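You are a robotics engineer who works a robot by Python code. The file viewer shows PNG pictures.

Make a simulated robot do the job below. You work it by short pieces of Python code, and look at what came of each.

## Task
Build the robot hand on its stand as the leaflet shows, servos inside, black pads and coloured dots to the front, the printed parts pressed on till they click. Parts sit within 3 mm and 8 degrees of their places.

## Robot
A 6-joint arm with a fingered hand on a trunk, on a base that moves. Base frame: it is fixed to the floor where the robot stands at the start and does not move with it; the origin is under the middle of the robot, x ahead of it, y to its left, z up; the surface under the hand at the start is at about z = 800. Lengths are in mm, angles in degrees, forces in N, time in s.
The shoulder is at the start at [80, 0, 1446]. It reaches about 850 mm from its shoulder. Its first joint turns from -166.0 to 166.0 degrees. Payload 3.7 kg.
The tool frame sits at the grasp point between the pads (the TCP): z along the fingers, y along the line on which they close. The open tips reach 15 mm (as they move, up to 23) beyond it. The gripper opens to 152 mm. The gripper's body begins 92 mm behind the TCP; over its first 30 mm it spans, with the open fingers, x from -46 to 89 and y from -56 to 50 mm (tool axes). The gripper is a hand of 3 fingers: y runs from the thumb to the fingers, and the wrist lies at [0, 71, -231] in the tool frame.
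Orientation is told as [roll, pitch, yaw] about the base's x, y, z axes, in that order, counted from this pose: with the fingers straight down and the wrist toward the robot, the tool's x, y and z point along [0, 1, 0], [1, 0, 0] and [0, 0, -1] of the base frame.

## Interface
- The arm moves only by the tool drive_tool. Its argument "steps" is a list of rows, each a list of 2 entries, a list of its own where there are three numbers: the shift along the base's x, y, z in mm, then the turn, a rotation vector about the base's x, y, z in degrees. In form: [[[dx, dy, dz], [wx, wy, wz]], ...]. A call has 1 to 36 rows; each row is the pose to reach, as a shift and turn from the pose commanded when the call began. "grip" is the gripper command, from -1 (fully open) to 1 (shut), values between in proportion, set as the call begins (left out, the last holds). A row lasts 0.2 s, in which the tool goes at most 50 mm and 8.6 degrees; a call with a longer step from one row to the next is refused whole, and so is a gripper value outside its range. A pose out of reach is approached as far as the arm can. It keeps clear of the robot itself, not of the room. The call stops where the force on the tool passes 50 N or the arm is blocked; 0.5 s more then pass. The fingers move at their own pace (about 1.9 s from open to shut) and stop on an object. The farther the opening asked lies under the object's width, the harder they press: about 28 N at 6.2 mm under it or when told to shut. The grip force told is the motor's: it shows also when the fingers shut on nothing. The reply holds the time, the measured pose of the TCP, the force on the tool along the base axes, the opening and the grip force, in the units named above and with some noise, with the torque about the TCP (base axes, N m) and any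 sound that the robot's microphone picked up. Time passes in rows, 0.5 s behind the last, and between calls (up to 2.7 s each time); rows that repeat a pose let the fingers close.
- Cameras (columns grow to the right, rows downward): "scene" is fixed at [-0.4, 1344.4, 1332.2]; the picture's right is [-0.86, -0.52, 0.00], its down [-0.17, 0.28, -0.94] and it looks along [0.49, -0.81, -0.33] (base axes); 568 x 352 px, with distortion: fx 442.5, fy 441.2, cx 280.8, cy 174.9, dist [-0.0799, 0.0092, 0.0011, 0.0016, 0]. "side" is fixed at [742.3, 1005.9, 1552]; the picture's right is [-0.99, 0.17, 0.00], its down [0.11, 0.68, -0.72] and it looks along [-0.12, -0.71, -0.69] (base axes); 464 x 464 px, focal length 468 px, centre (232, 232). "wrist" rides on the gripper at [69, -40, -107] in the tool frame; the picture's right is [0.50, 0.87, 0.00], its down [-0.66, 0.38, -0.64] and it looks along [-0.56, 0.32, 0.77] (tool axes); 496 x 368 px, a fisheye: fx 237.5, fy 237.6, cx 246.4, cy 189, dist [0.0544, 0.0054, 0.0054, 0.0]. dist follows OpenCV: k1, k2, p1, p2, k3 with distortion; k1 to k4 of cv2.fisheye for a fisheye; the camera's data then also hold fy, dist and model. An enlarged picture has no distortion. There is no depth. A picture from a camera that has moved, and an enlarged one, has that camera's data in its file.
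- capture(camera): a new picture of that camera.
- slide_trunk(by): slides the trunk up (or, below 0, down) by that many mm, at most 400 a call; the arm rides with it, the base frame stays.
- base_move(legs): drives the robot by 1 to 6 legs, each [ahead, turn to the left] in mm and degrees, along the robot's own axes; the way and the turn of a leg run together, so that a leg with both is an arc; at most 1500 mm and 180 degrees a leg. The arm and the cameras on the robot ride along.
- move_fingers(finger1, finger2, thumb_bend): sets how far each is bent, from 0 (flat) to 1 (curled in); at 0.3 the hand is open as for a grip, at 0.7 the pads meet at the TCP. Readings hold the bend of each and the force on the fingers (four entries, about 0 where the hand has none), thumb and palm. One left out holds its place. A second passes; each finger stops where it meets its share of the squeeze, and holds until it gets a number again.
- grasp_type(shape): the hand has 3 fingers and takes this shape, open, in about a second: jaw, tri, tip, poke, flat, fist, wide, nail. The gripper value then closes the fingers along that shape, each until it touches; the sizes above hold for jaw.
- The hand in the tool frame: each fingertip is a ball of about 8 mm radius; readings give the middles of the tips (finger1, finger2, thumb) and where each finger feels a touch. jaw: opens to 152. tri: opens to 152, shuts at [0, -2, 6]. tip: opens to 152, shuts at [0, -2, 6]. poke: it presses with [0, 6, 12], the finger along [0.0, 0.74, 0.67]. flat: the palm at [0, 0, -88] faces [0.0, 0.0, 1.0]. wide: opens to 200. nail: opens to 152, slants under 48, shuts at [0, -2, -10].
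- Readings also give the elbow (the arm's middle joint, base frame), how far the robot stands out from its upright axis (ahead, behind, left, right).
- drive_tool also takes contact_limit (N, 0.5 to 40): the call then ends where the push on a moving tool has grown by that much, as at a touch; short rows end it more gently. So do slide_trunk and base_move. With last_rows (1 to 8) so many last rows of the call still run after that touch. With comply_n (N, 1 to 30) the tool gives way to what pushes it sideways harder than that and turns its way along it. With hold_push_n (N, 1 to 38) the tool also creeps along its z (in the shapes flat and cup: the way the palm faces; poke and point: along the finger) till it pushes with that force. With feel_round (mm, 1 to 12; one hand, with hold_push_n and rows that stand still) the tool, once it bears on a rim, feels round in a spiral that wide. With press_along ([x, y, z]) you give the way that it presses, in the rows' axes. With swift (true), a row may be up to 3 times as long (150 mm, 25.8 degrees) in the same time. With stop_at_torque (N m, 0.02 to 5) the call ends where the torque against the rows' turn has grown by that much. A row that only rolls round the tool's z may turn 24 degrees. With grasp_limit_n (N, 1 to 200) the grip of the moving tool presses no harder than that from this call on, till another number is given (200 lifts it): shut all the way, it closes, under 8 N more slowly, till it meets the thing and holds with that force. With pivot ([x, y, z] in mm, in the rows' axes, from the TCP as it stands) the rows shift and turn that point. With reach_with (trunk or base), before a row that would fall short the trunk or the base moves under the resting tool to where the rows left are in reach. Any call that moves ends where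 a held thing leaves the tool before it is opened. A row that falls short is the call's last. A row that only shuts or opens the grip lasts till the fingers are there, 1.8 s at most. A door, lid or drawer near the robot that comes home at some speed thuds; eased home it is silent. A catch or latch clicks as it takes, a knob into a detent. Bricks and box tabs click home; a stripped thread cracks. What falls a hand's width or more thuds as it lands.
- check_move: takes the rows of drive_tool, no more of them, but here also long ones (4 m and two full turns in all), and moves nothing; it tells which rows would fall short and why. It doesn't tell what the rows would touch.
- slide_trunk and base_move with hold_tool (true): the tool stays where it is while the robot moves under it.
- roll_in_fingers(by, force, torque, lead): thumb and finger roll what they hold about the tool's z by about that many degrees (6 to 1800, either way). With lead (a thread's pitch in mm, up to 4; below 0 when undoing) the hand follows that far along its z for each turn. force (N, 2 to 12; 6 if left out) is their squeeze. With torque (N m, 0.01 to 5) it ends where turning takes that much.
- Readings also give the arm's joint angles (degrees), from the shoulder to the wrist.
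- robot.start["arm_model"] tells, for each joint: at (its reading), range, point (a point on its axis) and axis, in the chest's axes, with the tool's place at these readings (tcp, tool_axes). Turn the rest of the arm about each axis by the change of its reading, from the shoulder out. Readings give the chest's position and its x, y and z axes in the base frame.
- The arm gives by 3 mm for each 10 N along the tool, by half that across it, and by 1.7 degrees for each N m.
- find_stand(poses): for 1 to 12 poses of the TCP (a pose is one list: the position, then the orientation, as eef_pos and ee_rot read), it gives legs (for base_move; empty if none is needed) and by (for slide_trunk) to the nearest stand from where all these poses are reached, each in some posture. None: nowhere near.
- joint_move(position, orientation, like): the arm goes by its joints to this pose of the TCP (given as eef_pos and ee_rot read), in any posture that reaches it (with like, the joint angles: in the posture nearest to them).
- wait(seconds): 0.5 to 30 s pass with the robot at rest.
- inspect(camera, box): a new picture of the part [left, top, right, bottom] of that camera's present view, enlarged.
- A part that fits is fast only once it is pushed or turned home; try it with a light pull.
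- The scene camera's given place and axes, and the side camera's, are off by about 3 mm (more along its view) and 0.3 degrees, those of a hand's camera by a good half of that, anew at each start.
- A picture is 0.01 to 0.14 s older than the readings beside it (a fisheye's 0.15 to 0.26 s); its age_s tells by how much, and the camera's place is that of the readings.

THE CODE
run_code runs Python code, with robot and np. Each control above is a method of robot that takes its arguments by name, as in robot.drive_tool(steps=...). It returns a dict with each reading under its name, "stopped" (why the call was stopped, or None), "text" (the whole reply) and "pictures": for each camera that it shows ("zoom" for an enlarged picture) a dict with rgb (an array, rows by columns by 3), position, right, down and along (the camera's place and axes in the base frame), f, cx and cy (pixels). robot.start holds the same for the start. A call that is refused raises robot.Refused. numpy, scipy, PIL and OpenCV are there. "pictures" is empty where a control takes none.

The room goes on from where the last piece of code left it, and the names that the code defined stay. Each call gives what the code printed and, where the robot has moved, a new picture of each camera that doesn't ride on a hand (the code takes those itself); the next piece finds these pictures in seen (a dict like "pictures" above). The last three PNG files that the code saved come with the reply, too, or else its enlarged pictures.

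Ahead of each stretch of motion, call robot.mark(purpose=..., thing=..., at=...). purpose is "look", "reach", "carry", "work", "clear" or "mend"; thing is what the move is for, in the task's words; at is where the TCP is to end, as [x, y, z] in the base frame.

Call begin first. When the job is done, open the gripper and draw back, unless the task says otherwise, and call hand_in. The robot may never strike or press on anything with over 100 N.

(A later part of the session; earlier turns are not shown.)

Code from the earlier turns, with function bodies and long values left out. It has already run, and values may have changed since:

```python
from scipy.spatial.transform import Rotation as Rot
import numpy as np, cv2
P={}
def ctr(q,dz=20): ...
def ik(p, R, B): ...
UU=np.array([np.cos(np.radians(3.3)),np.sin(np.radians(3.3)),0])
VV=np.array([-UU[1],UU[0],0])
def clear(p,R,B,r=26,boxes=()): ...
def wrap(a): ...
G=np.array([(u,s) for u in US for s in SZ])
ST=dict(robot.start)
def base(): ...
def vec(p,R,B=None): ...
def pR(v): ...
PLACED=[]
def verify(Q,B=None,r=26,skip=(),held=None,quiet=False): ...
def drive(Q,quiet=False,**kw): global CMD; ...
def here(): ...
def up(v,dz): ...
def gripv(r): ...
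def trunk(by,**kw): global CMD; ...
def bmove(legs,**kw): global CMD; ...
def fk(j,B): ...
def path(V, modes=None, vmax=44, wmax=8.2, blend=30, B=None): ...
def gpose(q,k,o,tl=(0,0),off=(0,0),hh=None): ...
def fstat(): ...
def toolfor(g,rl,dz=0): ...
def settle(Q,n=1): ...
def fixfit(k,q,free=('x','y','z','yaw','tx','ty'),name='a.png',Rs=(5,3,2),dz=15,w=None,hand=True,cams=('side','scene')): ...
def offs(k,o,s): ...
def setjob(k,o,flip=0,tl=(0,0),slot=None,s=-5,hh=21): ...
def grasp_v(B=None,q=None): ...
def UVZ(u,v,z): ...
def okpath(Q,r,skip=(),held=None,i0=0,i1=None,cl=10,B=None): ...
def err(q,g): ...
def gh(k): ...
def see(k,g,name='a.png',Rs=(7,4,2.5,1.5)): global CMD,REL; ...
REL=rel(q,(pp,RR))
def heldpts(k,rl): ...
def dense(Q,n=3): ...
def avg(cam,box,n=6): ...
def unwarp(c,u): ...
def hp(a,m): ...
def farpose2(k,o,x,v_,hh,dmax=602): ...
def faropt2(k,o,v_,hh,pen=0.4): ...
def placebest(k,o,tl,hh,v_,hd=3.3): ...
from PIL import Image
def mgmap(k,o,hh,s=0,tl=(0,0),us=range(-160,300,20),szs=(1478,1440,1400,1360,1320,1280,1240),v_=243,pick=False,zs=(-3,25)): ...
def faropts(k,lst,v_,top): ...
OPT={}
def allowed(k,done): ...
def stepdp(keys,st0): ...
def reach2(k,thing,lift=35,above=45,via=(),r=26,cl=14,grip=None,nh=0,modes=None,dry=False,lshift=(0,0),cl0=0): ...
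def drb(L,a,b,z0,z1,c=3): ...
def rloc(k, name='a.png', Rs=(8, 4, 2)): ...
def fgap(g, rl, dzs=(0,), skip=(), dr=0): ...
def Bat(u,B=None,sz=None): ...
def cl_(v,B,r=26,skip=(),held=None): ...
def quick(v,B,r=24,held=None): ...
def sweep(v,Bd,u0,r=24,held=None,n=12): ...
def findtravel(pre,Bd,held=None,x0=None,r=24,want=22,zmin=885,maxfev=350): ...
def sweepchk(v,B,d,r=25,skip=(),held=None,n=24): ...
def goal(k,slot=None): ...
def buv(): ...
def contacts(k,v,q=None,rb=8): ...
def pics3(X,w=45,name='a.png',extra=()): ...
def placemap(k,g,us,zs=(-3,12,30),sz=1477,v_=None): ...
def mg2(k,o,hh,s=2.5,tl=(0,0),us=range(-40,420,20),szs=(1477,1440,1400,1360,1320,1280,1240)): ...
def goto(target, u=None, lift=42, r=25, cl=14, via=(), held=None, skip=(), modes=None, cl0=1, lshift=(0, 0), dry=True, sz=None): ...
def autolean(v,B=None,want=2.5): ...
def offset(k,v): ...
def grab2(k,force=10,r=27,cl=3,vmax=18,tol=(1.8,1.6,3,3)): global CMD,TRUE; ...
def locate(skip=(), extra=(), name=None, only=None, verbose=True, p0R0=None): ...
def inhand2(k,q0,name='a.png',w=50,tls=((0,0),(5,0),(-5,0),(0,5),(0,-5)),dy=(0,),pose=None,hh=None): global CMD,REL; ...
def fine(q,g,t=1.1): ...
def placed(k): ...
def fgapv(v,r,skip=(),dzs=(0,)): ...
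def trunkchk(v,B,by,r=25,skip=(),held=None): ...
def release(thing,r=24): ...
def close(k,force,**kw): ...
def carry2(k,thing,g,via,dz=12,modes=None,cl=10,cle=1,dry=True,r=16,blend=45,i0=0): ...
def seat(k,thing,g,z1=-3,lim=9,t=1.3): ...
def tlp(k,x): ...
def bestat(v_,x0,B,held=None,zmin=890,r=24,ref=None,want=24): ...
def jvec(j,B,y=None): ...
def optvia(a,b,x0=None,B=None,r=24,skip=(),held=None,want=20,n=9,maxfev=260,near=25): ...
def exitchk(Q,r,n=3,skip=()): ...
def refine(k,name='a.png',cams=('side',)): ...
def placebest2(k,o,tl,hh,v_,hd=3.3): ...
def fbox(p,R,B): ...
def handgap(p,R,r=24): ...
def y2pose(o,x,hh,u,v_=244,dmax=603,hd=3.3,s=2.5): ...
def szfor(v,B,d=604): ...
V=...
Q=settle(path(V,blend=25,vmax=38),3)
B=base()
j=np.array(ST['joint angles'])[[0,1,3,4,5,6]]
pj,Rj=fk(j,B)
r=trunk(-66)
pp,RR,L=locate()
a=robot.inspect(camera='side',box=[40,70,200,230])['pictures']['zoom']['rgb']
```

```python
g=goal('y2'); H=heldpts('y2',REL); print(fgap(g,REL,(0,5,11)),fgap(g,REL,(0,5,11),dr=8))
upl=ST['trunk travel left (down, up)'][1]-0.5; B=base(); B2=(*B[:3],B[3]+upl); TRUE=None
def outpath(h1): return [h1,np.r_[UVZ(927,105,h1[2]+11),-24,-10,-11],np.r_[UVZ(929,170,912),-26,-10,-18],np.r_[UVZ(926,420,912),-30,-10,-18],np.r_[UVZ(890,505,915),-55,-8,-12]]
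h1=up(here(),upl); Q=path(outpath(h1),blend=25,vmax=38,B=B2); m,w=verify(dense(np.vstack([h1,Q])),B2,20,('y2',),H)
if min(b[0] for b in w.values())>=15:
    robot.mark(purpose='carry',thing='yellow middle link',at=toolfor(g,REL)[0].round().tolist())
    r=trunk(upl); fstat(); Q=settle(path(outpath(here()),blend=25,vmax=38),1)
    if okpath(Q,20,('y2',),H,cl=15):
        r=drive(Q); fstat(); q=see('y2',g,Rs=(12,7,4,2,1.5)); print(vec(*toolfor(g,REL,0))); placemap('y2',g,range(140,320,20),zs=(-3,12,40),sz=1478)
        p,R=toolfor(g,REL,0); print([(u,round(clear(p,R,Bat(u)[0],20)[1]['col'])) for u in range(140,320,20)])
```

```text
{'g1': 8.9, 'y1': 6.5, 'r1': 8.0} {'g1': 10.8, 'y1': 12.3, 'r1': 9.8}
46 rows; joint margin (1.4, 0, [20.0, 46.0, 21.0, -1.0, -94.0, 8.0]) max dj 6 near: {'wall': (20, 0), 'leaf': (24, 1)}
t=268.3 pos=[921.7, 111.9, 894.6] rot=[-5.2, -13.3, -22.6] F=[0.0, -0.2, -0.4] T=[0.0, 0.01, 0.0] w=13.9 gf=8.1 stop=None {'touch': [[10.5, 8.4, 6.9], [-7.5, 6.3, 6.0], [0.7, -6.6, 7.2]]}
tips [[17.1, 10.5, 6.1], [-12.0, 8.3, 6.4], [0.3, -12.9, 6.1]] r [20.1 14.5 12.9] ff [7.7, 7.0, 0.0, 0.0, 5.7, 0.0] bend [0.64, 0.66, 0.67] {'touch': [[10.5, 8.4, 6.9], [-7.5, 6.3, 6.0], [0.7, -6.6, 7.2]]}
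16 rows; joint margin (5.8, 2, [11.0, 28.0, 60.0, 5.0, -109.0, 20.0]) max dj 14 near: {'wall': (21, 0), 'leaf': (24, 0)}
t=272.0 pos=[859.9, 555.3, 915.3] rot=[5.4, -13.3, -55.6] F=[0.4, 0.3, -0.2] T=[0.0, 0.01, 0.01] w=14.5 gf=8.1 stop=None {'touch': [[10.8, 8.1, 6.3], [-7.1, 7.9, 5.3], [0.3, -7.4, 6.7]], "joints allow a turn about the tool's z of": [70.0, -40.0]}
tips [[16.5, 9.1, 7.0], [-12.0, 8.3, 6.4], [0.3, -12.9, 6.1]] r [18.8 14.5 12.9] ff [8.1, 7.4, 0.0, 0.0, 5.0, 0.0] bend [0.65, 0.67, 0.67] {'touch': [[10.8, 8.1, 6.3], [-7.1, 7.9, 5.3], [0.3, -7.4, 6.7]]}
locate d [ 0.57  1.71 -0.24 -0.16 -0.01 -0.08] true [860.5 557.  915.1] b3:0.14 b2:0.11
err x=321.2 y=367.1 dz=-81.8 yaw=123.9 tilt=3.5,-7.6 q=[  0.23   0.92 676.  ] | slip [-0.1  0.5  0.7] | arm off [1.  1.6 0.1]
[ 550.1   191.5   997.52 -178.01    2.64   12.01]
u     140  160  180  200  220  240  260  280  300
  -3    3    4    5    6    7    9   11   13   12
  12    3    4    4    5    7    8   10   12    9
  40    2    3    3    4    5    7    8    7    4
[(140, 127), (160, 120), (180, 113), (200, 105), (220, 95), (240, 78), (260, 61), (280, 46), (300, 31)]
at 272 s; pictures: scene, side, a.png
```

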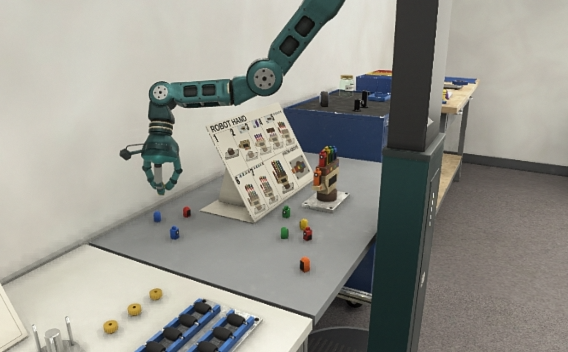

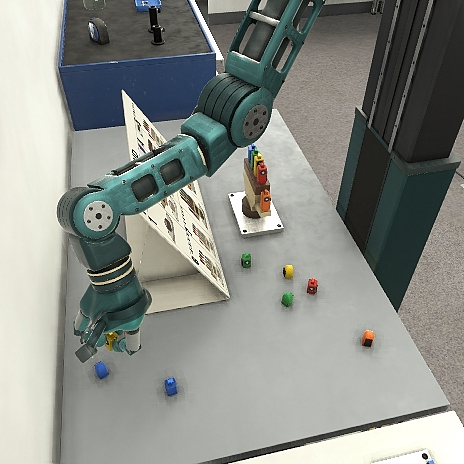

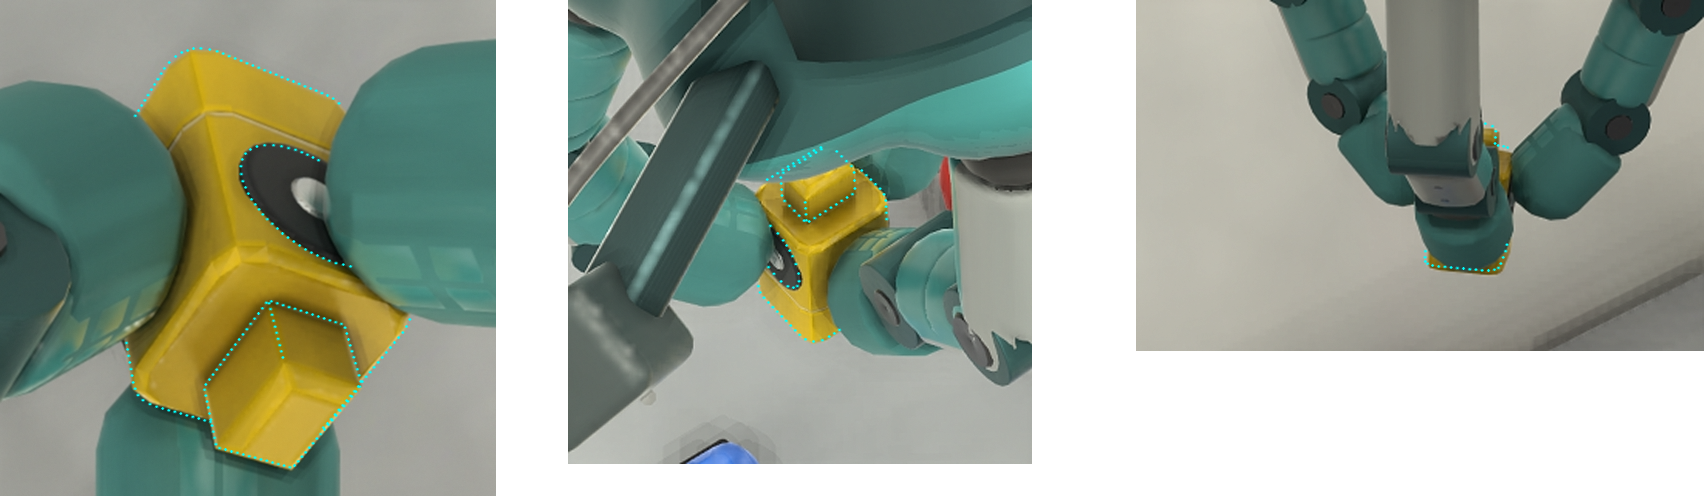

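```python
mg2('g2',-90,19,us=range(100,320,20),szs=(1477,1440)); mg2('r2',-30,19,us=range(100,320,20),szs=(1477,1440)); mg2('r2',90,19,us=range(100,320,20),szs=(1477,1440))
mg2('b2',30,19,us=range(180,400,20),szs=(1477,1400,1320,1280,1240,1200)); mg2('b2',-90,19,us=range(180,400,20),szs=(1477,1400,1320,1280,1240))
Image.new('RGB',(8,8)).save('e.png')
```

```text
100   120   140   160   180   200   220   240   260   280   300
1477    3| 7 17| 6 30| 5 30| 5 29| 4 28| 4 27| 4 27| 5 27| 5 27| 6 27| 7
1440   28| 2 27| 1 25| 0 24|   23|   22|   21|   21|   21|   21|   21| 0
         100   120   140   160   180   200   220   240   260   280   300
1477   23|14 21|13 19|13 17|12 15|12 13|12 11|10  9| x  6| x  4| x  2| x
1440   17|11 15|11 13|10 11|10  9|10  7| 7  4| 4  2| 1  0|     |     |  
         100   120   140   160   180   200   220   240   260   280   300
1477   42|   40|   39|   37|   35|   33|   31|   27|   23|    x|    x|  
1440   38|   36|   35|   33|   31|   29|   27|   24|    x|    x|    x|  
         180   200   220   240   260   280   300   320   340   360   380
1477     |13   |11   |10   | 8   | 6   | 4   | 2   |     |     |     |  
1400     | 0   |     |     |     |     |     |     |     |    7|   21|  
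1320     |     |     |     |     |     |    3|   14|   12|   11|    9|  
1280     |     |     |     |     |    3|   11|    8|    7|    5|    4|  
1240     |     |     |     |    0|    9|    6|    3|    2|    0|     |  
1200     |     |     |     |    7|    4|    1|     |     |     |     |  
         180   200   220   240   260   280   300   320   340   360   380
1477     | 8   | 8   | 8   | 9   |10   |11   |10   | x   | x   | x  9| x
1400     |     |     |     |     |    2|   15|   27|   35|   36|   37|  
1320     |     |    2|   16|   26|   26|   27|   27|   28|   29|   30|  
1280     |    3|   18|   23|   23|   23|   24|   24|   25|   25|   24|  
1240    1|   17|   21|   21|   21|   21|   21|   22|   22|   19|   17|
at 272 s; pictures: e.png
```

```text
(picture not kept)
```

```python
for k in ('r2','g2','b2','o3','r3','y3','g3','b3'):
    for op in OPT[k]:
        Gm=G[op['pm']].mean(0); az=3.3+np.degrees(np.arctan2(ctr(P[k])@VV-243,ctr(P[k])@UU-Gm[0]-80)); op['py']=az+wrap(wrap(op['py'])-az)
j0=np.where((G[:,0]==220)&(G[:,1]==1474))[0][0]; c=np.full(len(G),1e6); c[j0]=0
_al=allowed
def allowed(k,done): return _al(k,set(done)|set(PLACED)|{'y2'})
st=[(c,-177,[[] for _ in G])]
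for keys in (['r2','g2','b2'],['o3','r3','y3','g3','b3']): st=stepdp(keys,st)
for b in sorted(st,key=lambda s:s[0].min())[:2]:
    j=b[0].argmin(); print(b[0][j])
    for x in b[2][j]: print(x)
Image.new('RGB',(8,8)).save('e.png')
```

```text
73.56484320060588
('g2', -90, (0, 0), -93, (220, 1474), 93, (220, 1474))
('b2', -90, (0, 0), 188, (220, 1300), 93, (220, 1460))
('r2', -30, (0, 0), 125, (220, 1460), 153, (220, 1460))
('g3', -60, (0, 0), 156, (220, 1460), 123, (220, 1460))
('b3', -90, (10, -10), 209, (395, 1460), 93, (40, 1460))
('o3', 90, (0, 0), 159, (40, 1460), -87, (40, 1460))
('y3', -30, (0, 0), -30, (100, 1460), 153, (100, 1460))
('r3', -30, (0, 0), 142, (220, 1220), 153, (220, 1474))
78.43024138085588
('g2', -90, (0, 0), -93, (220, 1474), 93, (220, 1474))
('b2', -90, (0, 0), 188, (220, 1300), 93, (60, 1474))
('r2', -30, (0, 0), 125, (60, 1474), 153, (60, 1474))
('o3', 90, (0, 0), 159, (60, 1474), -87, (60, 1474))
('y3', -60, (0, 0), -60, (60, 1440), 123, (60, 1440))
('g3', -90, (0, 0), 126, (60, 1440), 93, (60, 1460))
('r3', -30, (0, 0), 142, (200, 1120), 153, (200, 1440))
('b3', -90, (10, -10), 209, (380, 1440), 93, (60, 1440))
at 272 s; pictures: e.png
```

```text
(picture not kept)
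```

```python
d=Bat(218)[1]; H=heldpts('y2',REL)
if sweepchk(here(),base(),d*1.03,20,('y2',),H)>25:
    r=bmove([[round(d),0]]); print(buv()); fstat()
    tv=vec(*toolfor(g,REL,12)); print(tv,[round(ik(*pR(up(tv,z-12)),base())['mg']) for z in (-3,0,12,25,40)])
    for md in ('JL','WL'): carry2('y2','yellow middle link',g,[tv+[0,8,22,0,0,0]],modes=md,cl=14)
Image.new('RGB',(8,8)).save('e.png')
```

```text
sweep {'leaf': 57, 'wall': 53}
t=274.1 pos=[674.9, 543.2, 915.7] rot=[5.6, -13.2, -55.8] F=[0.3, 0.0, -0.8] T=[0.01, -0.01, 0.0] w=15.2 gf=8.6 stop=None {'touch': [[11.6, 8.7, 5.3], [-7.0, 7.9, 6.6], [0.1, -7.8, 6.8]]}
base [ 202.8  257.6    3.1 1478.9] uv [217. 246.]
u 217.3 v 245.5 hd 3.1 sz 1478.9
tips [[16.5, 9.1, 7.0], [-13.3, 7.3, 6.7], [0.3, -12.9, 6.1]] r [18.8 15.2 12.9] ff [8.5, 7.9, 0.0, 0.0, 4.0, 0.0] bend [0.65, 0.67, 0.67] {'touch': [[11.6, 8.7, 5.3], [-7.0, 7.9, 6.6], [0.1, -7.8, 6.8]]}
[ 550.1   191.5  1009.52 -178.01    2.64   12.01] [8, 8, 7, 7, 6]
bump 0 rows 18 margin 7 clear (-8, 'leaf') max lean 16
20 rows; joint margin (6.5, 16, [21.0, -2.0, 127.0, 12.0, -99.0, 165.0]) max dj 6 near: {'leaf': (-6, 3), 'h_leaf': (0, 3), 'h_y1': (4, 17), 'y1': (13, 17), 'h_r1': (13, 19), 'h_g1': (13, 19), 'g1': (21, 19), 'r1': (22, 19)}
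ok False not driven
[[ 680.  525.  918.  -59.   -9.  -11.]
 [ 691.  460.  929.  -75.  -13.   -7.]
 [ 689.  399.  942.  -90.  -15.   -3.]
 [ 676.  345.  956. -106.  -16.    3.]
 [ 655.  298.  971. -122.  -14.    7.]
 [ 629.  260.  987. -138.  -11.   11.]
 [ 599.  230. 1003. -153.   -6.   13.]
 [ 569.  209. 1021. -169.   -1.   13.]
 [ 550.  194. 1017. -178.    3.   12.]
 [ 550.  192. 1010. -178.    3.   12.]]
bump 0 rows 18 margin 6 clear (22, 'h_r1') max lean 13
20 rows; joint margin (5.9, 15, [19.0, -1.0, 128.0, 12.0, -100.0, 166.0]) max dj 8 near: {'h_y1': (4, 17), 'y1': (13, 17), 'h_r1': (13, 19), 'h_g1': (13, 19), 'g1': (21, 19), 'r1': (22, 19)}
ok True not driven
[[ 671.  536.  920.  -59.   -7.  -11.]
 [ 659.  507.  937.  -75.   -6.   -8.]
 [ 648.  473.  954.  -91.   -5.   -5.]
 [ 637.  433.  970. -106.   -3.   -2.]
 [ 625.  389.  985. -122.   -2.    1.]
 [ 610.  340.  999. -137.   -1.    4.]
 [ 591.  288. 1011. -153.    1.    7.]
 [ 567.  233. 1024. -169.    2.   10.]
 [ 550.  194. 1018. -178.    3.   12.]
 [ 550.  192. 1010. -178.    3.   12.]]
at 274 s; pictures: scene, side, e.png
```

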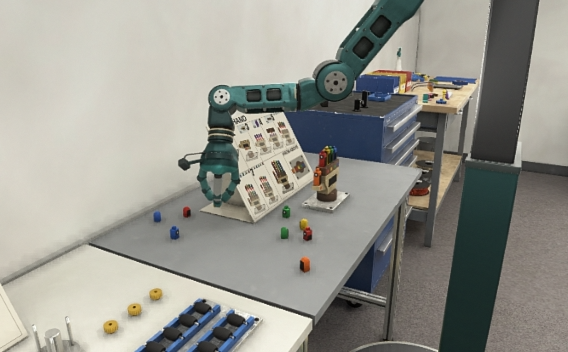

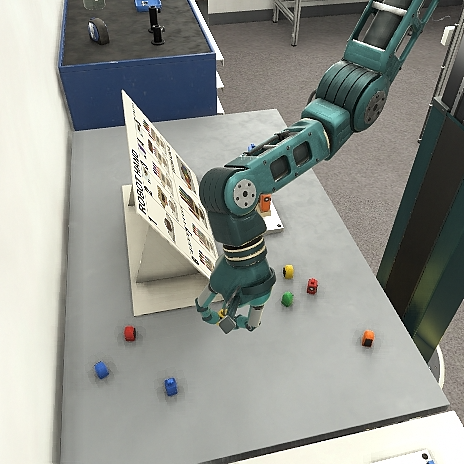

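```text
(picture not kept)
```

```python
r0=REL; q=see('y2',g,Rs=(12,7,4,2,1.5)); print(np.degrees(Rot.from_matrix(r0[1].T@REL[1]).as_rotvec()).round(1), vec(*toolfor(g,REL,0)))
```

```text
locate d [ 0.95  1.62 -0.92 -0.31  0.03 -0.01] true [675.9 544.8 914.8] r3:0.10 g3:0.07 o3:0.13 y3:0.14
err x=136.4 y=355.2 dz=-82.0 yaw=123.7 tilt=3.6,-7.1 q=[  0.16   0.94 507.  ] | slip [-0.  -0.3 -0.2] | arm off 
[-0.4  0.4 -0.1] [ 549.96  191.65  997.34 -177.92    2.22   12.38]
at 274 s; pictures: a.png
```

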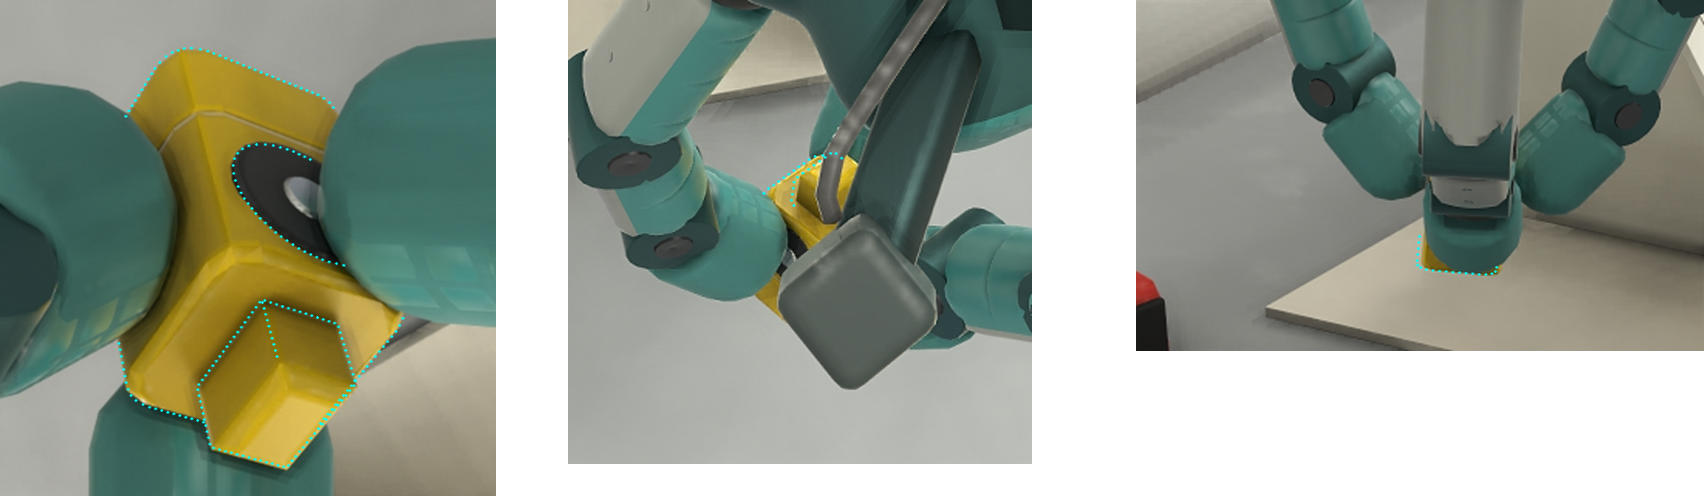

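```python
tv=vec(*toolfor(g,REL,12))
q=carry2('y2','yellow middle link',g,[tv+[0,8,22,0,0,0]],modes='WL',cl=14,dry=False)
```

```text
bump 0 rows 18 margin 6 clear (22, 'h_r1') max lean 14
20 rows; joint margin (5.9, 15, [18.0, -1.0, 128.0, 12.0, -101.0, 166.0]) max dj 8 near: {'h_y1': (4, 17), 'y1': (13, 19), 'h_r1': (13, 19), 'h_g1': (13, 19), 'r1': (21, 17), 'g1': (21, 19)}
t=278.6 pos=[550.7, 190.3, 1009.3] rot=[-2.6, -12.4, -177.5] F=[0.0, -0.5, 0.0] T=[0.02, 0.0, -0.02] w=15.2 gf=8.0 stop=None {'mean force': [-0.08, -0.26, 0.01], 'touch': [[11.0, 9.2, 5.9], [-7.3, 7.7, 5.8], [-0.2, -6.6, 6.9]], "joints allow a turn about the tool's z of": [0.0, -40.0]}
tips [[16.5, 9.8, 5.2], [-13.3, 7.3, 6.7], [0.3, -12.9, 6.1]] r [19.2 15.2 12.9] ff [8.5, 8.2, 0.1, 0.0, 3.4, 0.0] bend [0.65, 0.67, 0.67] {'touch': [[11.0, 9.2, 5.9], [-7.3, 7.7, 5.8], [-0.2, -6.6, 6.9]]}
locate d [-0.88  0.08 -0.53  0.27  0.07 -0.02] true [ 549.8  190.4 1008.8] b1:0.06 g1:0.04 y1:0.15 palm:0.05 stand:0.25 g2:0.15
err x=-0.8 y=-1.4 dz=11.1 yaw=-0.0 tilt=-0.5,1.1 q=[  0.22   0.97 643.  ] | slip [0.2 0.5 0.4] | arm off [-0.1 -1.3 -0.6]
at 279 s; pictures: scene, side, a.png
```

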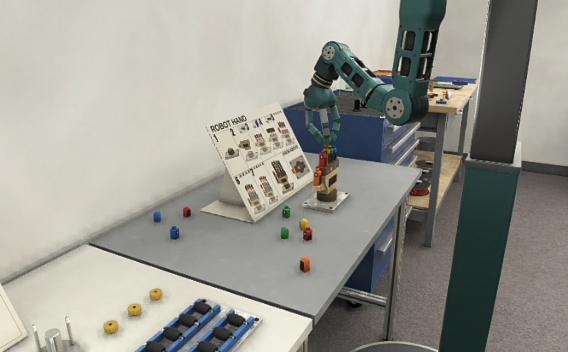

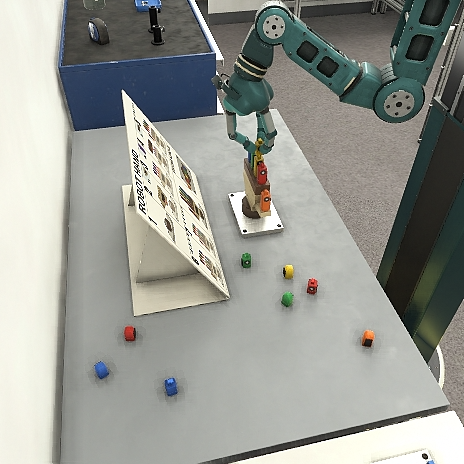

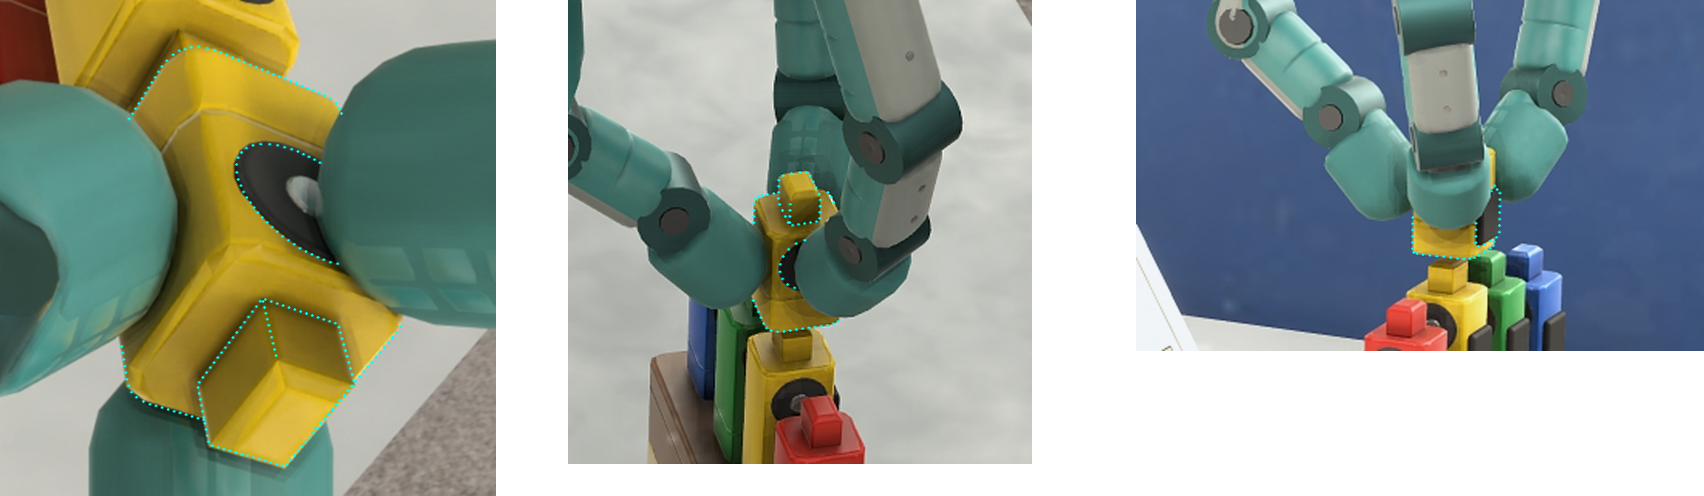

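```python
q=seat('y2','yellow middle link',g)
```

```text
locate d [-0.88  1.3  -1.23  0.27  0.09 -0.21] true [ 550.2  192.  1008.4] b1:0.13 g1:0.10 y1:0.10 palm:0.06 stand:0.28 g2:0.13
err x=-0.2 y=0.5 dz=10.7 yaw=0.4 tilt=0.4,1.0 q=[  0.18   0.94 645.  ] | slip [-0.   0.3 -0.1] | arm off [0.  0.4 0.1]
press: [551.1, 189.8, 997.4] F [-0.6, 1.0, 6.9] heard snap stop  seat tcp [550.  191.6 997.7]
tips [[16.5, 9.8, 5.2], [-13.3, 7.3, 6.7], [0.1, -13.5, 5.0]] r [19.2 15.2 13.5] ff [9.5, 9.4, 0.0, 0.0, 3.5, 0.0] bend [0.65, 0.67, 0.67] {'touch': [[10.5, 8.3, 5.0], [-6.7, 6.9, 5.1], [0.2, -6.3, 5.9]]}
locate d [-1.05  1.86 -0.31  0.2   0.08  0.14] true [550.1 191.7 997.1] b1:0.04 g1:0.06 y1:0.07 palm:0.11 stand:0.24
err x=0.5 y=-0.7 dz=0.4 yaw=-0.3 tilt=-1.3,-1.1 q=[  0.16   0.96 599.  ] | slip [ 0.6 -0.3 -1. ] | arm off [0.1 0.  2.4]
pull: cmd +5.1 moved 2.4 F [-0.3, 0.1, -4.9] mean [0.13, -0.01, -3.84] heard None
at 283 s; pictures: scene, side, a.png
```

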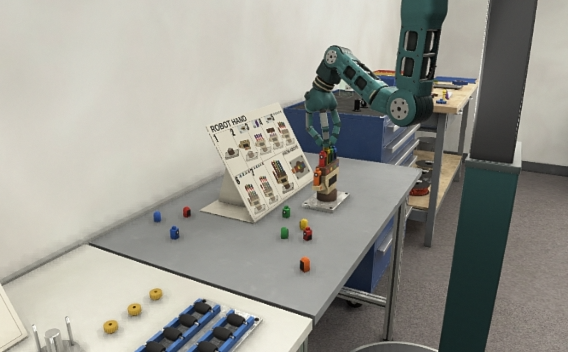

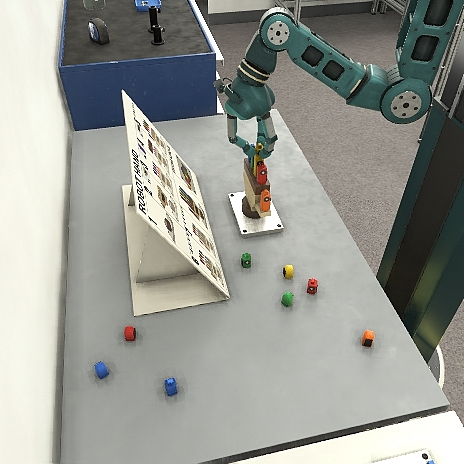

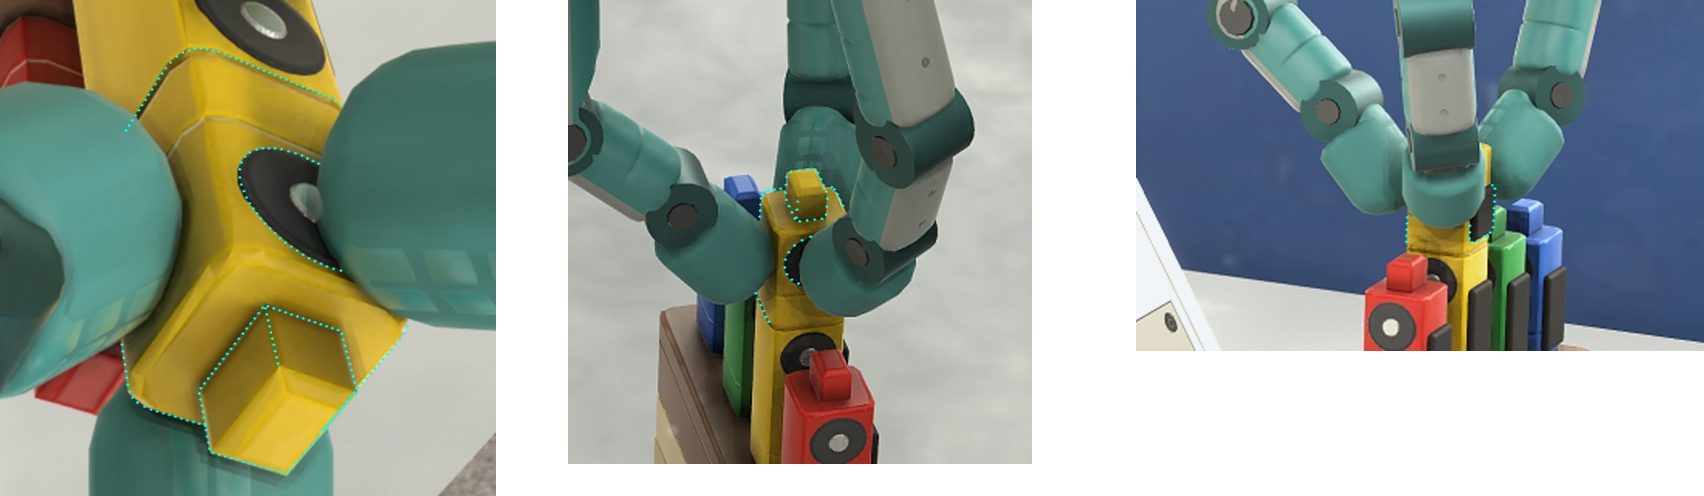

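```python
placed('y2')
setjob('g2',-90,0,(0,0),None,s=2.5,hh=19.5); gv=grasp_v(); print(gv,fgapv(gv,26,('g2',),(0,15)))
p,R=gpose(goal('g2'),'g2',-90,(0,0),offs('g2',-90,2.5),19.5); print('place',[(r,fgapv(vec(p,R),r,('g2',),(0,6,12,20))) for r in (17,24)])
a=autolean(up(here(),36)); v1=optvia(a,up(gv,48),r=26)
Q,d,ok=goto(up(gv,48),None,lift=36,r=26,via=[v1],modes='LJJ'); print(Q.round()[::2]); exitchk(Q,26,5)
Image.new('RGB',(8,8)).save('e.png')
```

```text
[598.31 339.67 825.61 -92.54   0.    -0.  ] {}
place [(17, {'y1': 11.3, 'g1': 9.1, 'b1': 8.6, 'y2': 4.6}), (24, {'y1': 13.4, 'g1': 14.6, 'b1': 8.8, 'y2': 7.1})]
via [  12.    4.  123.   25. -100.  147.] (np.float64(10.559784643934238), np.float64(269.7128397565887), 14.1, (20, 'y2'))
bump 0 rows 13 margin 7 clear (17, 'y2') max lean 11
12 rows; joint margin (11.0, 0, [20.0, 0.0, 129.0, 16.0, -101.0, 161.0]) max dj 9 near: {'y2': (17, 0), 'g2': (28, 11), 'o1': (29, 8)}
ok True drive 0 end [598. 340. 874. -93.   0.   0.]
[[ 551.  192. 1026. -178.    2.   10.]
 [ 579.  217. 1037. -162.   -0.    8.]
 [ 605.  247. 1031. -146.   -2.    5.]
 [ 613.  268.  990. -129.   -4.    5.]
 [ 613.  295.  941. -113.   -4.    3.]
 [ 605.  326.  893.  -98.   -1.    1.]
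 [ 598.  340.  874.  -93.    0.    0.]]
exit gaps {'r1': 16.1, 'y1': 16.4, 'g1': 14.2, 'y2': 4.8}
at 283 s; pictures: scene, side, e.png
```

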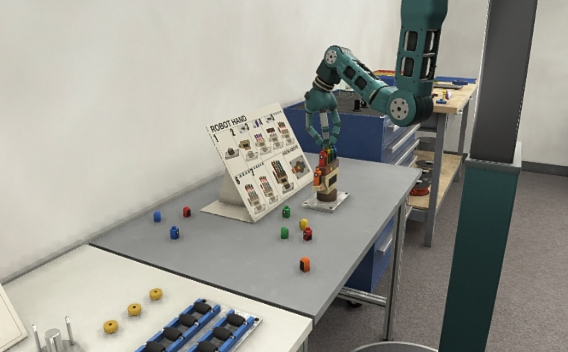

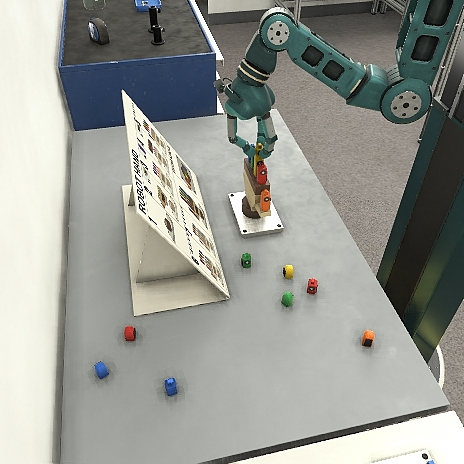

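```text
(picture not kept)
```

```python
if release('yellow middle link',26):
    robot.mark(purpose='reach',thing='green middle link',at=gv[:3].round().tolist())
    r=drive(settle(Q,2))
    if not r['stopped']:
        q=fixfit('y2',P['y2'],name='b.png',w=50,dz=15); print(err(q,goal('y2')))
        q=grab2('g2',11,r=26,cl=3)
```

```text
tips [[24.1, 14.3, 5.9], [-21.1, 13.8, 5.3], [0.2, -25.7, 6.8]] r [28.  25.2 25.7] ff [0.0, 0.0, 0.1, 0.0, 0.1, 0.0] bend [0.6, 0.61, 0.6] {}
t=287.7 pos=[599.4, 339.9, 871.6] rot=[0.1, 0.4, -92.9] F=[-0.1, -0.5, 0.6] T=[-0.01, 0.01, 0.0] w=36.1 gf=0.1 stop=None {'mean force': [-0.17, 0.25, -0.26], "joints allow a turn about the tool's z of": [60.0, -50.0]}
err x=0.1 y=-0.4 dz=0.4 yaw=-0.9 tilt=-0.9,-0.3 q=[  0.22   0.87 326.  ]
locate d [-0.75  0.51 -0.88 -0.22  0.02  0.23] true [598.7 340.4 870.7] g2:0.04 o1:0.20 g3:0.13 palm:0.18
7 rows; joint margin (29.7, 0, [2.0, 3.0, 84.0, 40.0, -85.0, 91.0]) max dj 4 near: {'leaf': (17, 4)}
locate d [-1.5   1.05 -1.21 -0.16  0.02  0.1 ] true [598.7 339.3 826.7] g2:0.04 y3:0.05
off (along single, across, z, yaw) [-0.3 -0.4  1.1 -0.3]
tips [[16.4, 9.2, 6.5], [-13.2, 7.5, 6.2], [0.8, -13.4, 4.7]] r [18.8 15.2 13.4] ff [11.4, 10.2, 0.0, 0.1, 7.4, 0.0] bend [0.65, 0.67, 0.66] {'touch': [[11.0, 7.6, 5.8], [-6.8, 7.7, 6.0], [-0.2, -7.6, 5.4]]}
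in hand: err x=1.2 y=2.0 dz=0.6 yaw=2.1 tilt=3.6,1.9 q=[  0.09   0.97 671.  ] scores [60. 60. 60. 59. 58.]
rel [ 0.7  0.2 26. ]
at 291 s; pictures: scene, side, b.png, a.png
```

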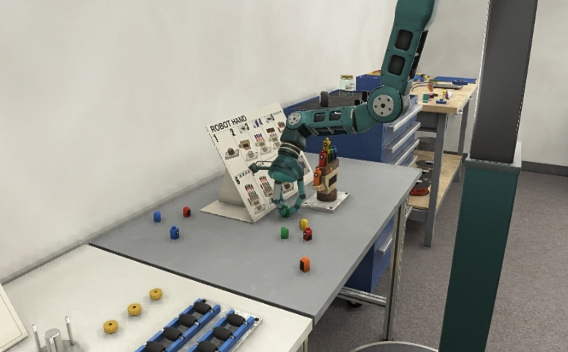

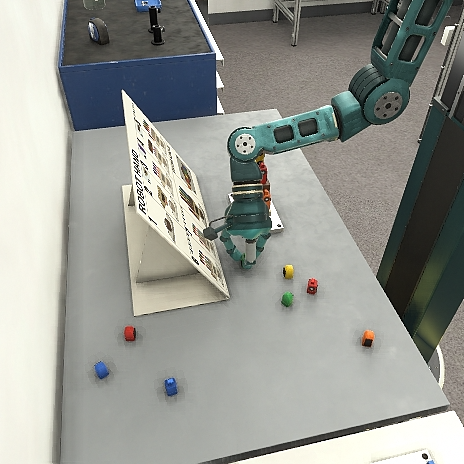

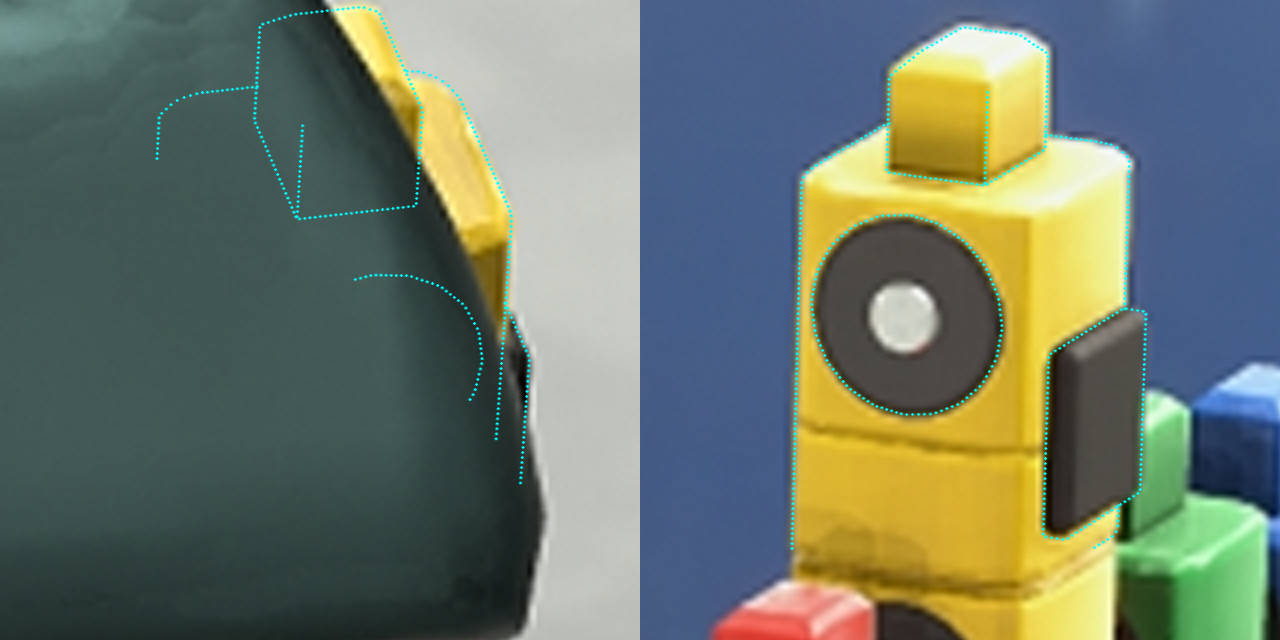

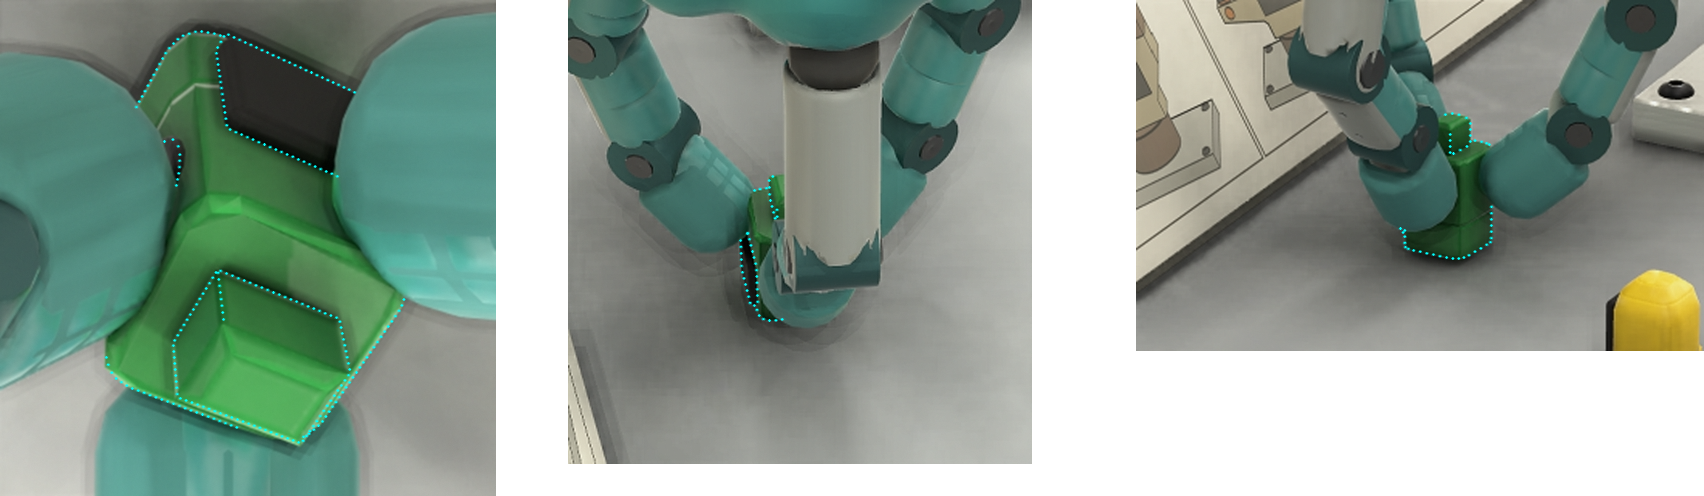

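```python
g=goal('g2'); H=heldpts('g2',REL); TRUE=None; print(fgap(g,REL,(0,5,11,20)))
tv=vec(*toolfor(g,REL,12)); print(tv,[round(ik(*pR(up(tv,z-12)),base())['mg']) for z in (-3,0,12,25,40)])
a=up(here(),45); b=autolean(tv+[12,-12,18,0,0,0],want=4); print(b)
v1=optvia(a,b,r=17,skip=('g2',),held=H,x0=[0,-8,125,0,-108,-10],near=30)
carry2('g2','green middle link',g,[a,v1,b],modes='LJJL',cl=12,i0=1)
Image.new('RGB',(8,8)).save('e.png')
```

```text
{'g1': 9.0, 'y1': 9.9, 'b1': 9.3, 'y2': 2.3}
[ 549.44  160.74 1006.25   90.65    3.24    2.2 ] [8, 7, 5, 3, 0]
[ 569.46  147.19 1024.5    90.7     2.86    0.24]
via [  -2.   -7.  123.   -9. -104.  -11.] (np.float64(25.46843055734112), np.float64(366.8719909485675), 6.0, (20, 'o1'))
bump 0 rows 29 margin 5 clear (6, 'y2') max lean 51
30 rows; joint margin (4.8, 25, [13.0, 3.0, 121.0, -39.0, -110.0, -118.0]) max dj 10 near: {'y2': (3, 29), 'h_g1': (4, 27), 'h_y1': (9, 29), 'h_y2': (9, 29), 'h_b1': (13, 29), 'o1': (14, 2), 'y1': (15, 29), 'g1': (16, 27), 'b1': (20, 29), 'h_leaf': (24, 6), 'ledge': (26, 1), 'bar': (28, 3)}
ok False not driven
[[ 599.  339.  850.  -93.    0.   -0.]
 [ 618.  321.  881.  -82.   -5.   -9.]
 [ 637.  304.  897.  -70.   -8.  -19.]
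 [ 654.  292.  917.  -56.  -10.  -29.]
 [ 667.  285.  941.  -42.  -10.  -37.]
 [ 675.  280.  966.  -26.   -7.  -44.]
 [ 676.  278.  991.  -10.   -3.  -49.]
 [ 669.  276. 1013.    8.    1.  -51.]
 [ 665.  270. 1024.   25.    6.  -49.]
 [ 662.  256. 1022.   42.   10.  -43.]
 [ 650.  237. 1019.   57.   11.  -35.]
 [ 630.  211. 1015.   69.   10.  -24.]
 [ 603.  181. 1016.   81.    7.  -13.]
 [ 570.  153. 1021.   90.    3.   -1.]
 [ 549.  161. 1006.   91.    3.    2.]
 [ 549.  161. 1006.   91.    3.    2.]]
at 291 s; pictures: scene, side, e.png
```

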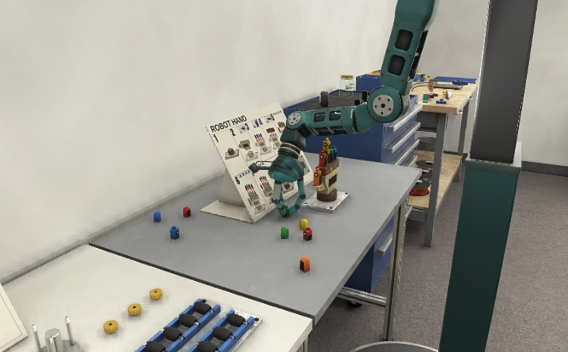

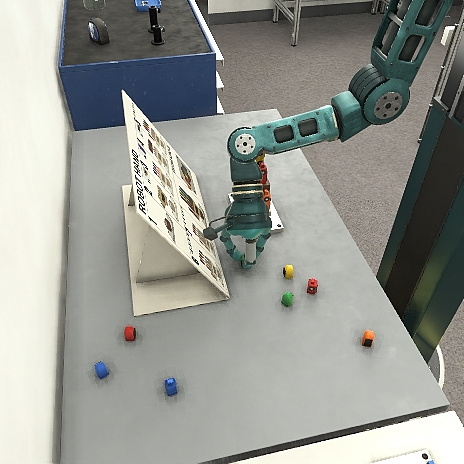

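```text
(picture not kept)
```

```python
g3_=dict(g,y=g['y']-3); tv=vec(*toolfor(g3_,REL,12))
a=here()+[8,10,45,0,0,0]; b=autolean(tv+[10,-34,10,0,0,0],want=5); print(b)
v1=optvia(a,b,r=17,skip=('g2',),held=H,x0=[2,-7,123,-9,-104,-11],near=12,n=12,maxfev=220)
carry2('g2','green middle link',g3_,[a,v1,b],modes='LJJL',cl=14,i0=1,blend=35)
Image.new('RGB',(8,8)).save('e.png')
```

```text
[ 559.44  123.74 1016.25   90.65    3.24    2.2 ]
via [   3.   -1.  130.  -24. -109.    9.] (np.float64(27.32216144377566), np.float64(550.0625715746822), 6.0, (20, 'h_leaf'))
bump 0 rows 31 margin 5 clear (17, 'h_g1') max lean 65
32 rows; joint margin (5.3, 31, [13.0, -0.0, 120.0, -39.0, -110.0, -118.0]) max dj 9 near: {'h_g1': (4, 29), 'y2': (5, 29), 'h_b1': (11, 31), 'h_y1': (12, 31), 'h_y2': (12, 31), 'y1': (16, 29), 'g1': (17, 31), 'h_leaf': (20, 4), 'b1': (20, 31), 'leaf': (23, 3), 'o1': (24, 1)}
ok True not driven
[[ 603.  344.  850.  -93.    0.   -0.]
 [ 631.  319.  887.  -84.   -7.   -9.]
 [ 658.  286.  913.  -74.  -13.  -19.]
 [ 681.  254.  948.  -62.  -19.  -29.]
 [ 696.  224.  991.  -50.  -24.  -39.]
 [ 702.  194. 1040.  -37.  -29.  -48.]
 [ 695.  165. 1094.  -23.  -32.  -54.]
 [ 688.  152. 1116.   -5.  -29.  -57.]
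 [ 690.  156. 1101.   12.  -20.  -56.]
 [ 685.  159. 1083.   28.  -11.  -50.]
 [ 671.  160. 1064.   43.   -5.  -43.]
 [ 651.  157. 1046.   56.    0.  -33.]
 [ 624.  150. 1031.   69.    3.  -22.]
 [ 593.  139. 1020.   80.    4.  -10.]
 [ 560.  131. 1015.   90.    3.    1.]
 [ 549.  158. 1006.   91.    3.    2.]
 [ 549.  158. 1006.   91.    3.    2.]]
at 291 s; pictures: scene, side, e.png
```

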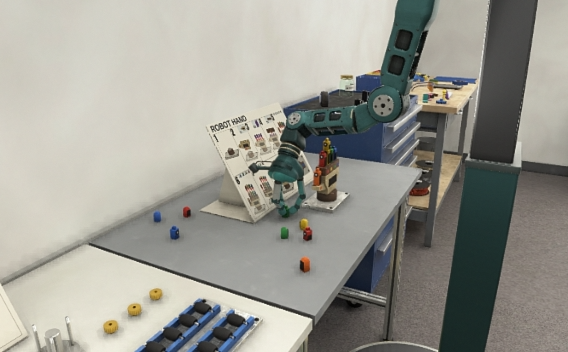

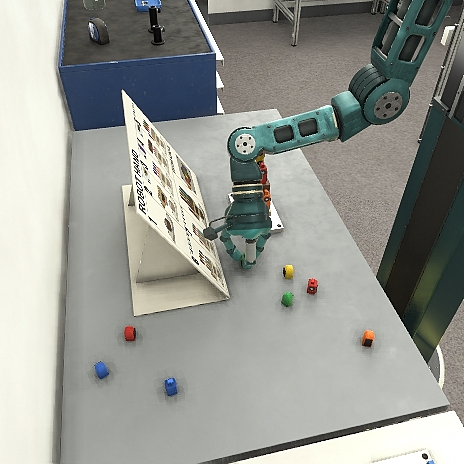

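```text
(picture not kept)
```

```python
v1=jvec(np.array([-2,-7,123,-9,-104,-11.]),base(),0); v2=np.array([620,160,1026,71,5,-20.])
q=carry2('g2','green middle link',g3_,[a,v1,v2,b],modes='LJJJL',cl=14,i0=1,blend=35,dry=False)
if q: print(err(q,g))
```

```text
bump 0 rows 29 margin 5 clear (13, 'y2') max lean 51
30 rows; joint margin (5.3, 29, [13.0, -0.0, 120.0, -39.0, -110.0, -118.0]) max dj 11 near: {'h_g1': (4, 27), 'y2': (5, 27), 'h_b1': (11, 29), 'h_y1': (12, 29), 'h_y2': (12, 29), 'y1': (16, 27), 'g1': (17, 29), 'h_leaf': (18, 5), 'b1': (20, 29), 'leaf': (24, 4), 'o1': (25, 2)}
ok False not driven
[[ 603.  344.  850.  -93.    0.   -0.]
 [ 625.  330.  880.  -82.   -5.   -9.]
 [ 644.  312.  896.  -70.   -8.  -19.]
 [ 661.  299.  917.  -56.  -10.  -29.]
 [ 673.  290.  941.  -42.   -9.  -38.]
 [ 679.  285.  966.  -26.   -7.  -45.]
 [ 678.  281.  990.   -9.   -3.  -50.]
 [ 670.  278. 1013.    9.    1.  -51.]
 [ 667.  264. 1025.   27.    6.  -49.]
 [ 665.  238. 1026.   43.    8.  -43.]
 [ 651.  206. 1025.   57.    8.  -34.]
 [ 626.  169. 1025.   69.    6.  -23.]
 [ 595.  145. 1019.   80.    5.  -10.]
 [ 560.  131. 1015.   90.    3.    1.]
 [ 549.  158. 1006.   91.    3.    2.]
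 [ 549.  158. 1006.   91.    3.    2.]]
at 291 s; pictures: scene, side
```

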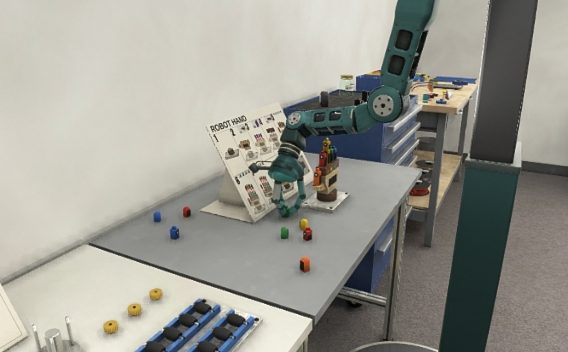

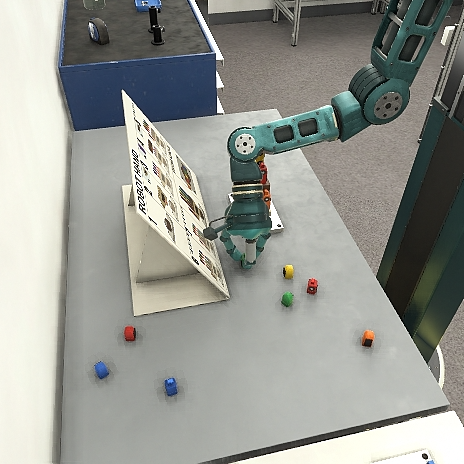

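```python
v2=np.array([622,154,1029,71,5,-20.])
q=carry2('g2','green middle link',g3_,[a,v1,v2,b],modes='LJJJL',cl=14,i0=1,blend=35,dry=False)
if q: print(err(q,g))
```

```text
bump 0 rows 29 margin 5 clear (17, 'h_g1') max lean 51
30 rows; joint margin (5.3, 29, [13.0, -0.0, 120.0, -39.0, -110.0, -118.0]) max dj 11 near: {'h_g1': (4, 27), 'y2': (5, 27), 'h_b1': (11, 29), 'h_y1': (12, 29), 'h_y2': (12, 29), 'y1': (16, 27), 'g1': (17, 29), 'h_leaf': (18, 5), 'b1': (20, 29), 'leaf': (24, 4), 'o1': (25, 2)}
t=298.1 pos=[549.4, 156.0, 1006.2] rot=[2.0, -3.1, 90.7] F=[1.2, 0.3, 0.4] T=[0.0, 0.02, 0.0] w=16.4 gf=11.2 stop=None {'mean force': [-0.17, 0.3, -0.22], 'touch': [[11.4, 6.9, 5.9], [-7.4, 6.5, 5.7], [-0.1, -7.8, 5.6]], "joints allow a turn about the tool's z of": [10.0, -60.0]}
tips [[16.4, 9.2, 6.5], [-13.2, 7.5, 6.2], [0.8, -13.4, 4.7]] r [18.8 15.2 13.4] ff [13.0, 10.9, 0.1, 0.1, 5.6, 0.1] bend [0.65, 0.67, 0.66] {'touch': [[11.4, 6.9, 5.9], [-7.4, 6.5, 5.7], [-0.1, -7.8, 5.6]]}
locate d [-0.41 -0.01 -0.63  0.25 -0.16  0.19] true [ 549.   156.  1005.6] y2:0.06 b1:0.10 g1:0.04 palm:0.08 stand:0.28
err x=-0.6 y=-1.7 dz=11.4 yaw=1.2 tilt=0.0,-0.3 q=[  0.18   0.91 713.  ] | slip [ 0.3  0.  -0.1] | arm off [-0.5 -1.7 -0.7]
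err x=-0.6 y=-4.7 dz=11.4 yaw=1.2 tilt=0.0,-0.3 q=[  0.18   0.91 713.  ]
at 298 s; pictures: scene, side, a.png
```

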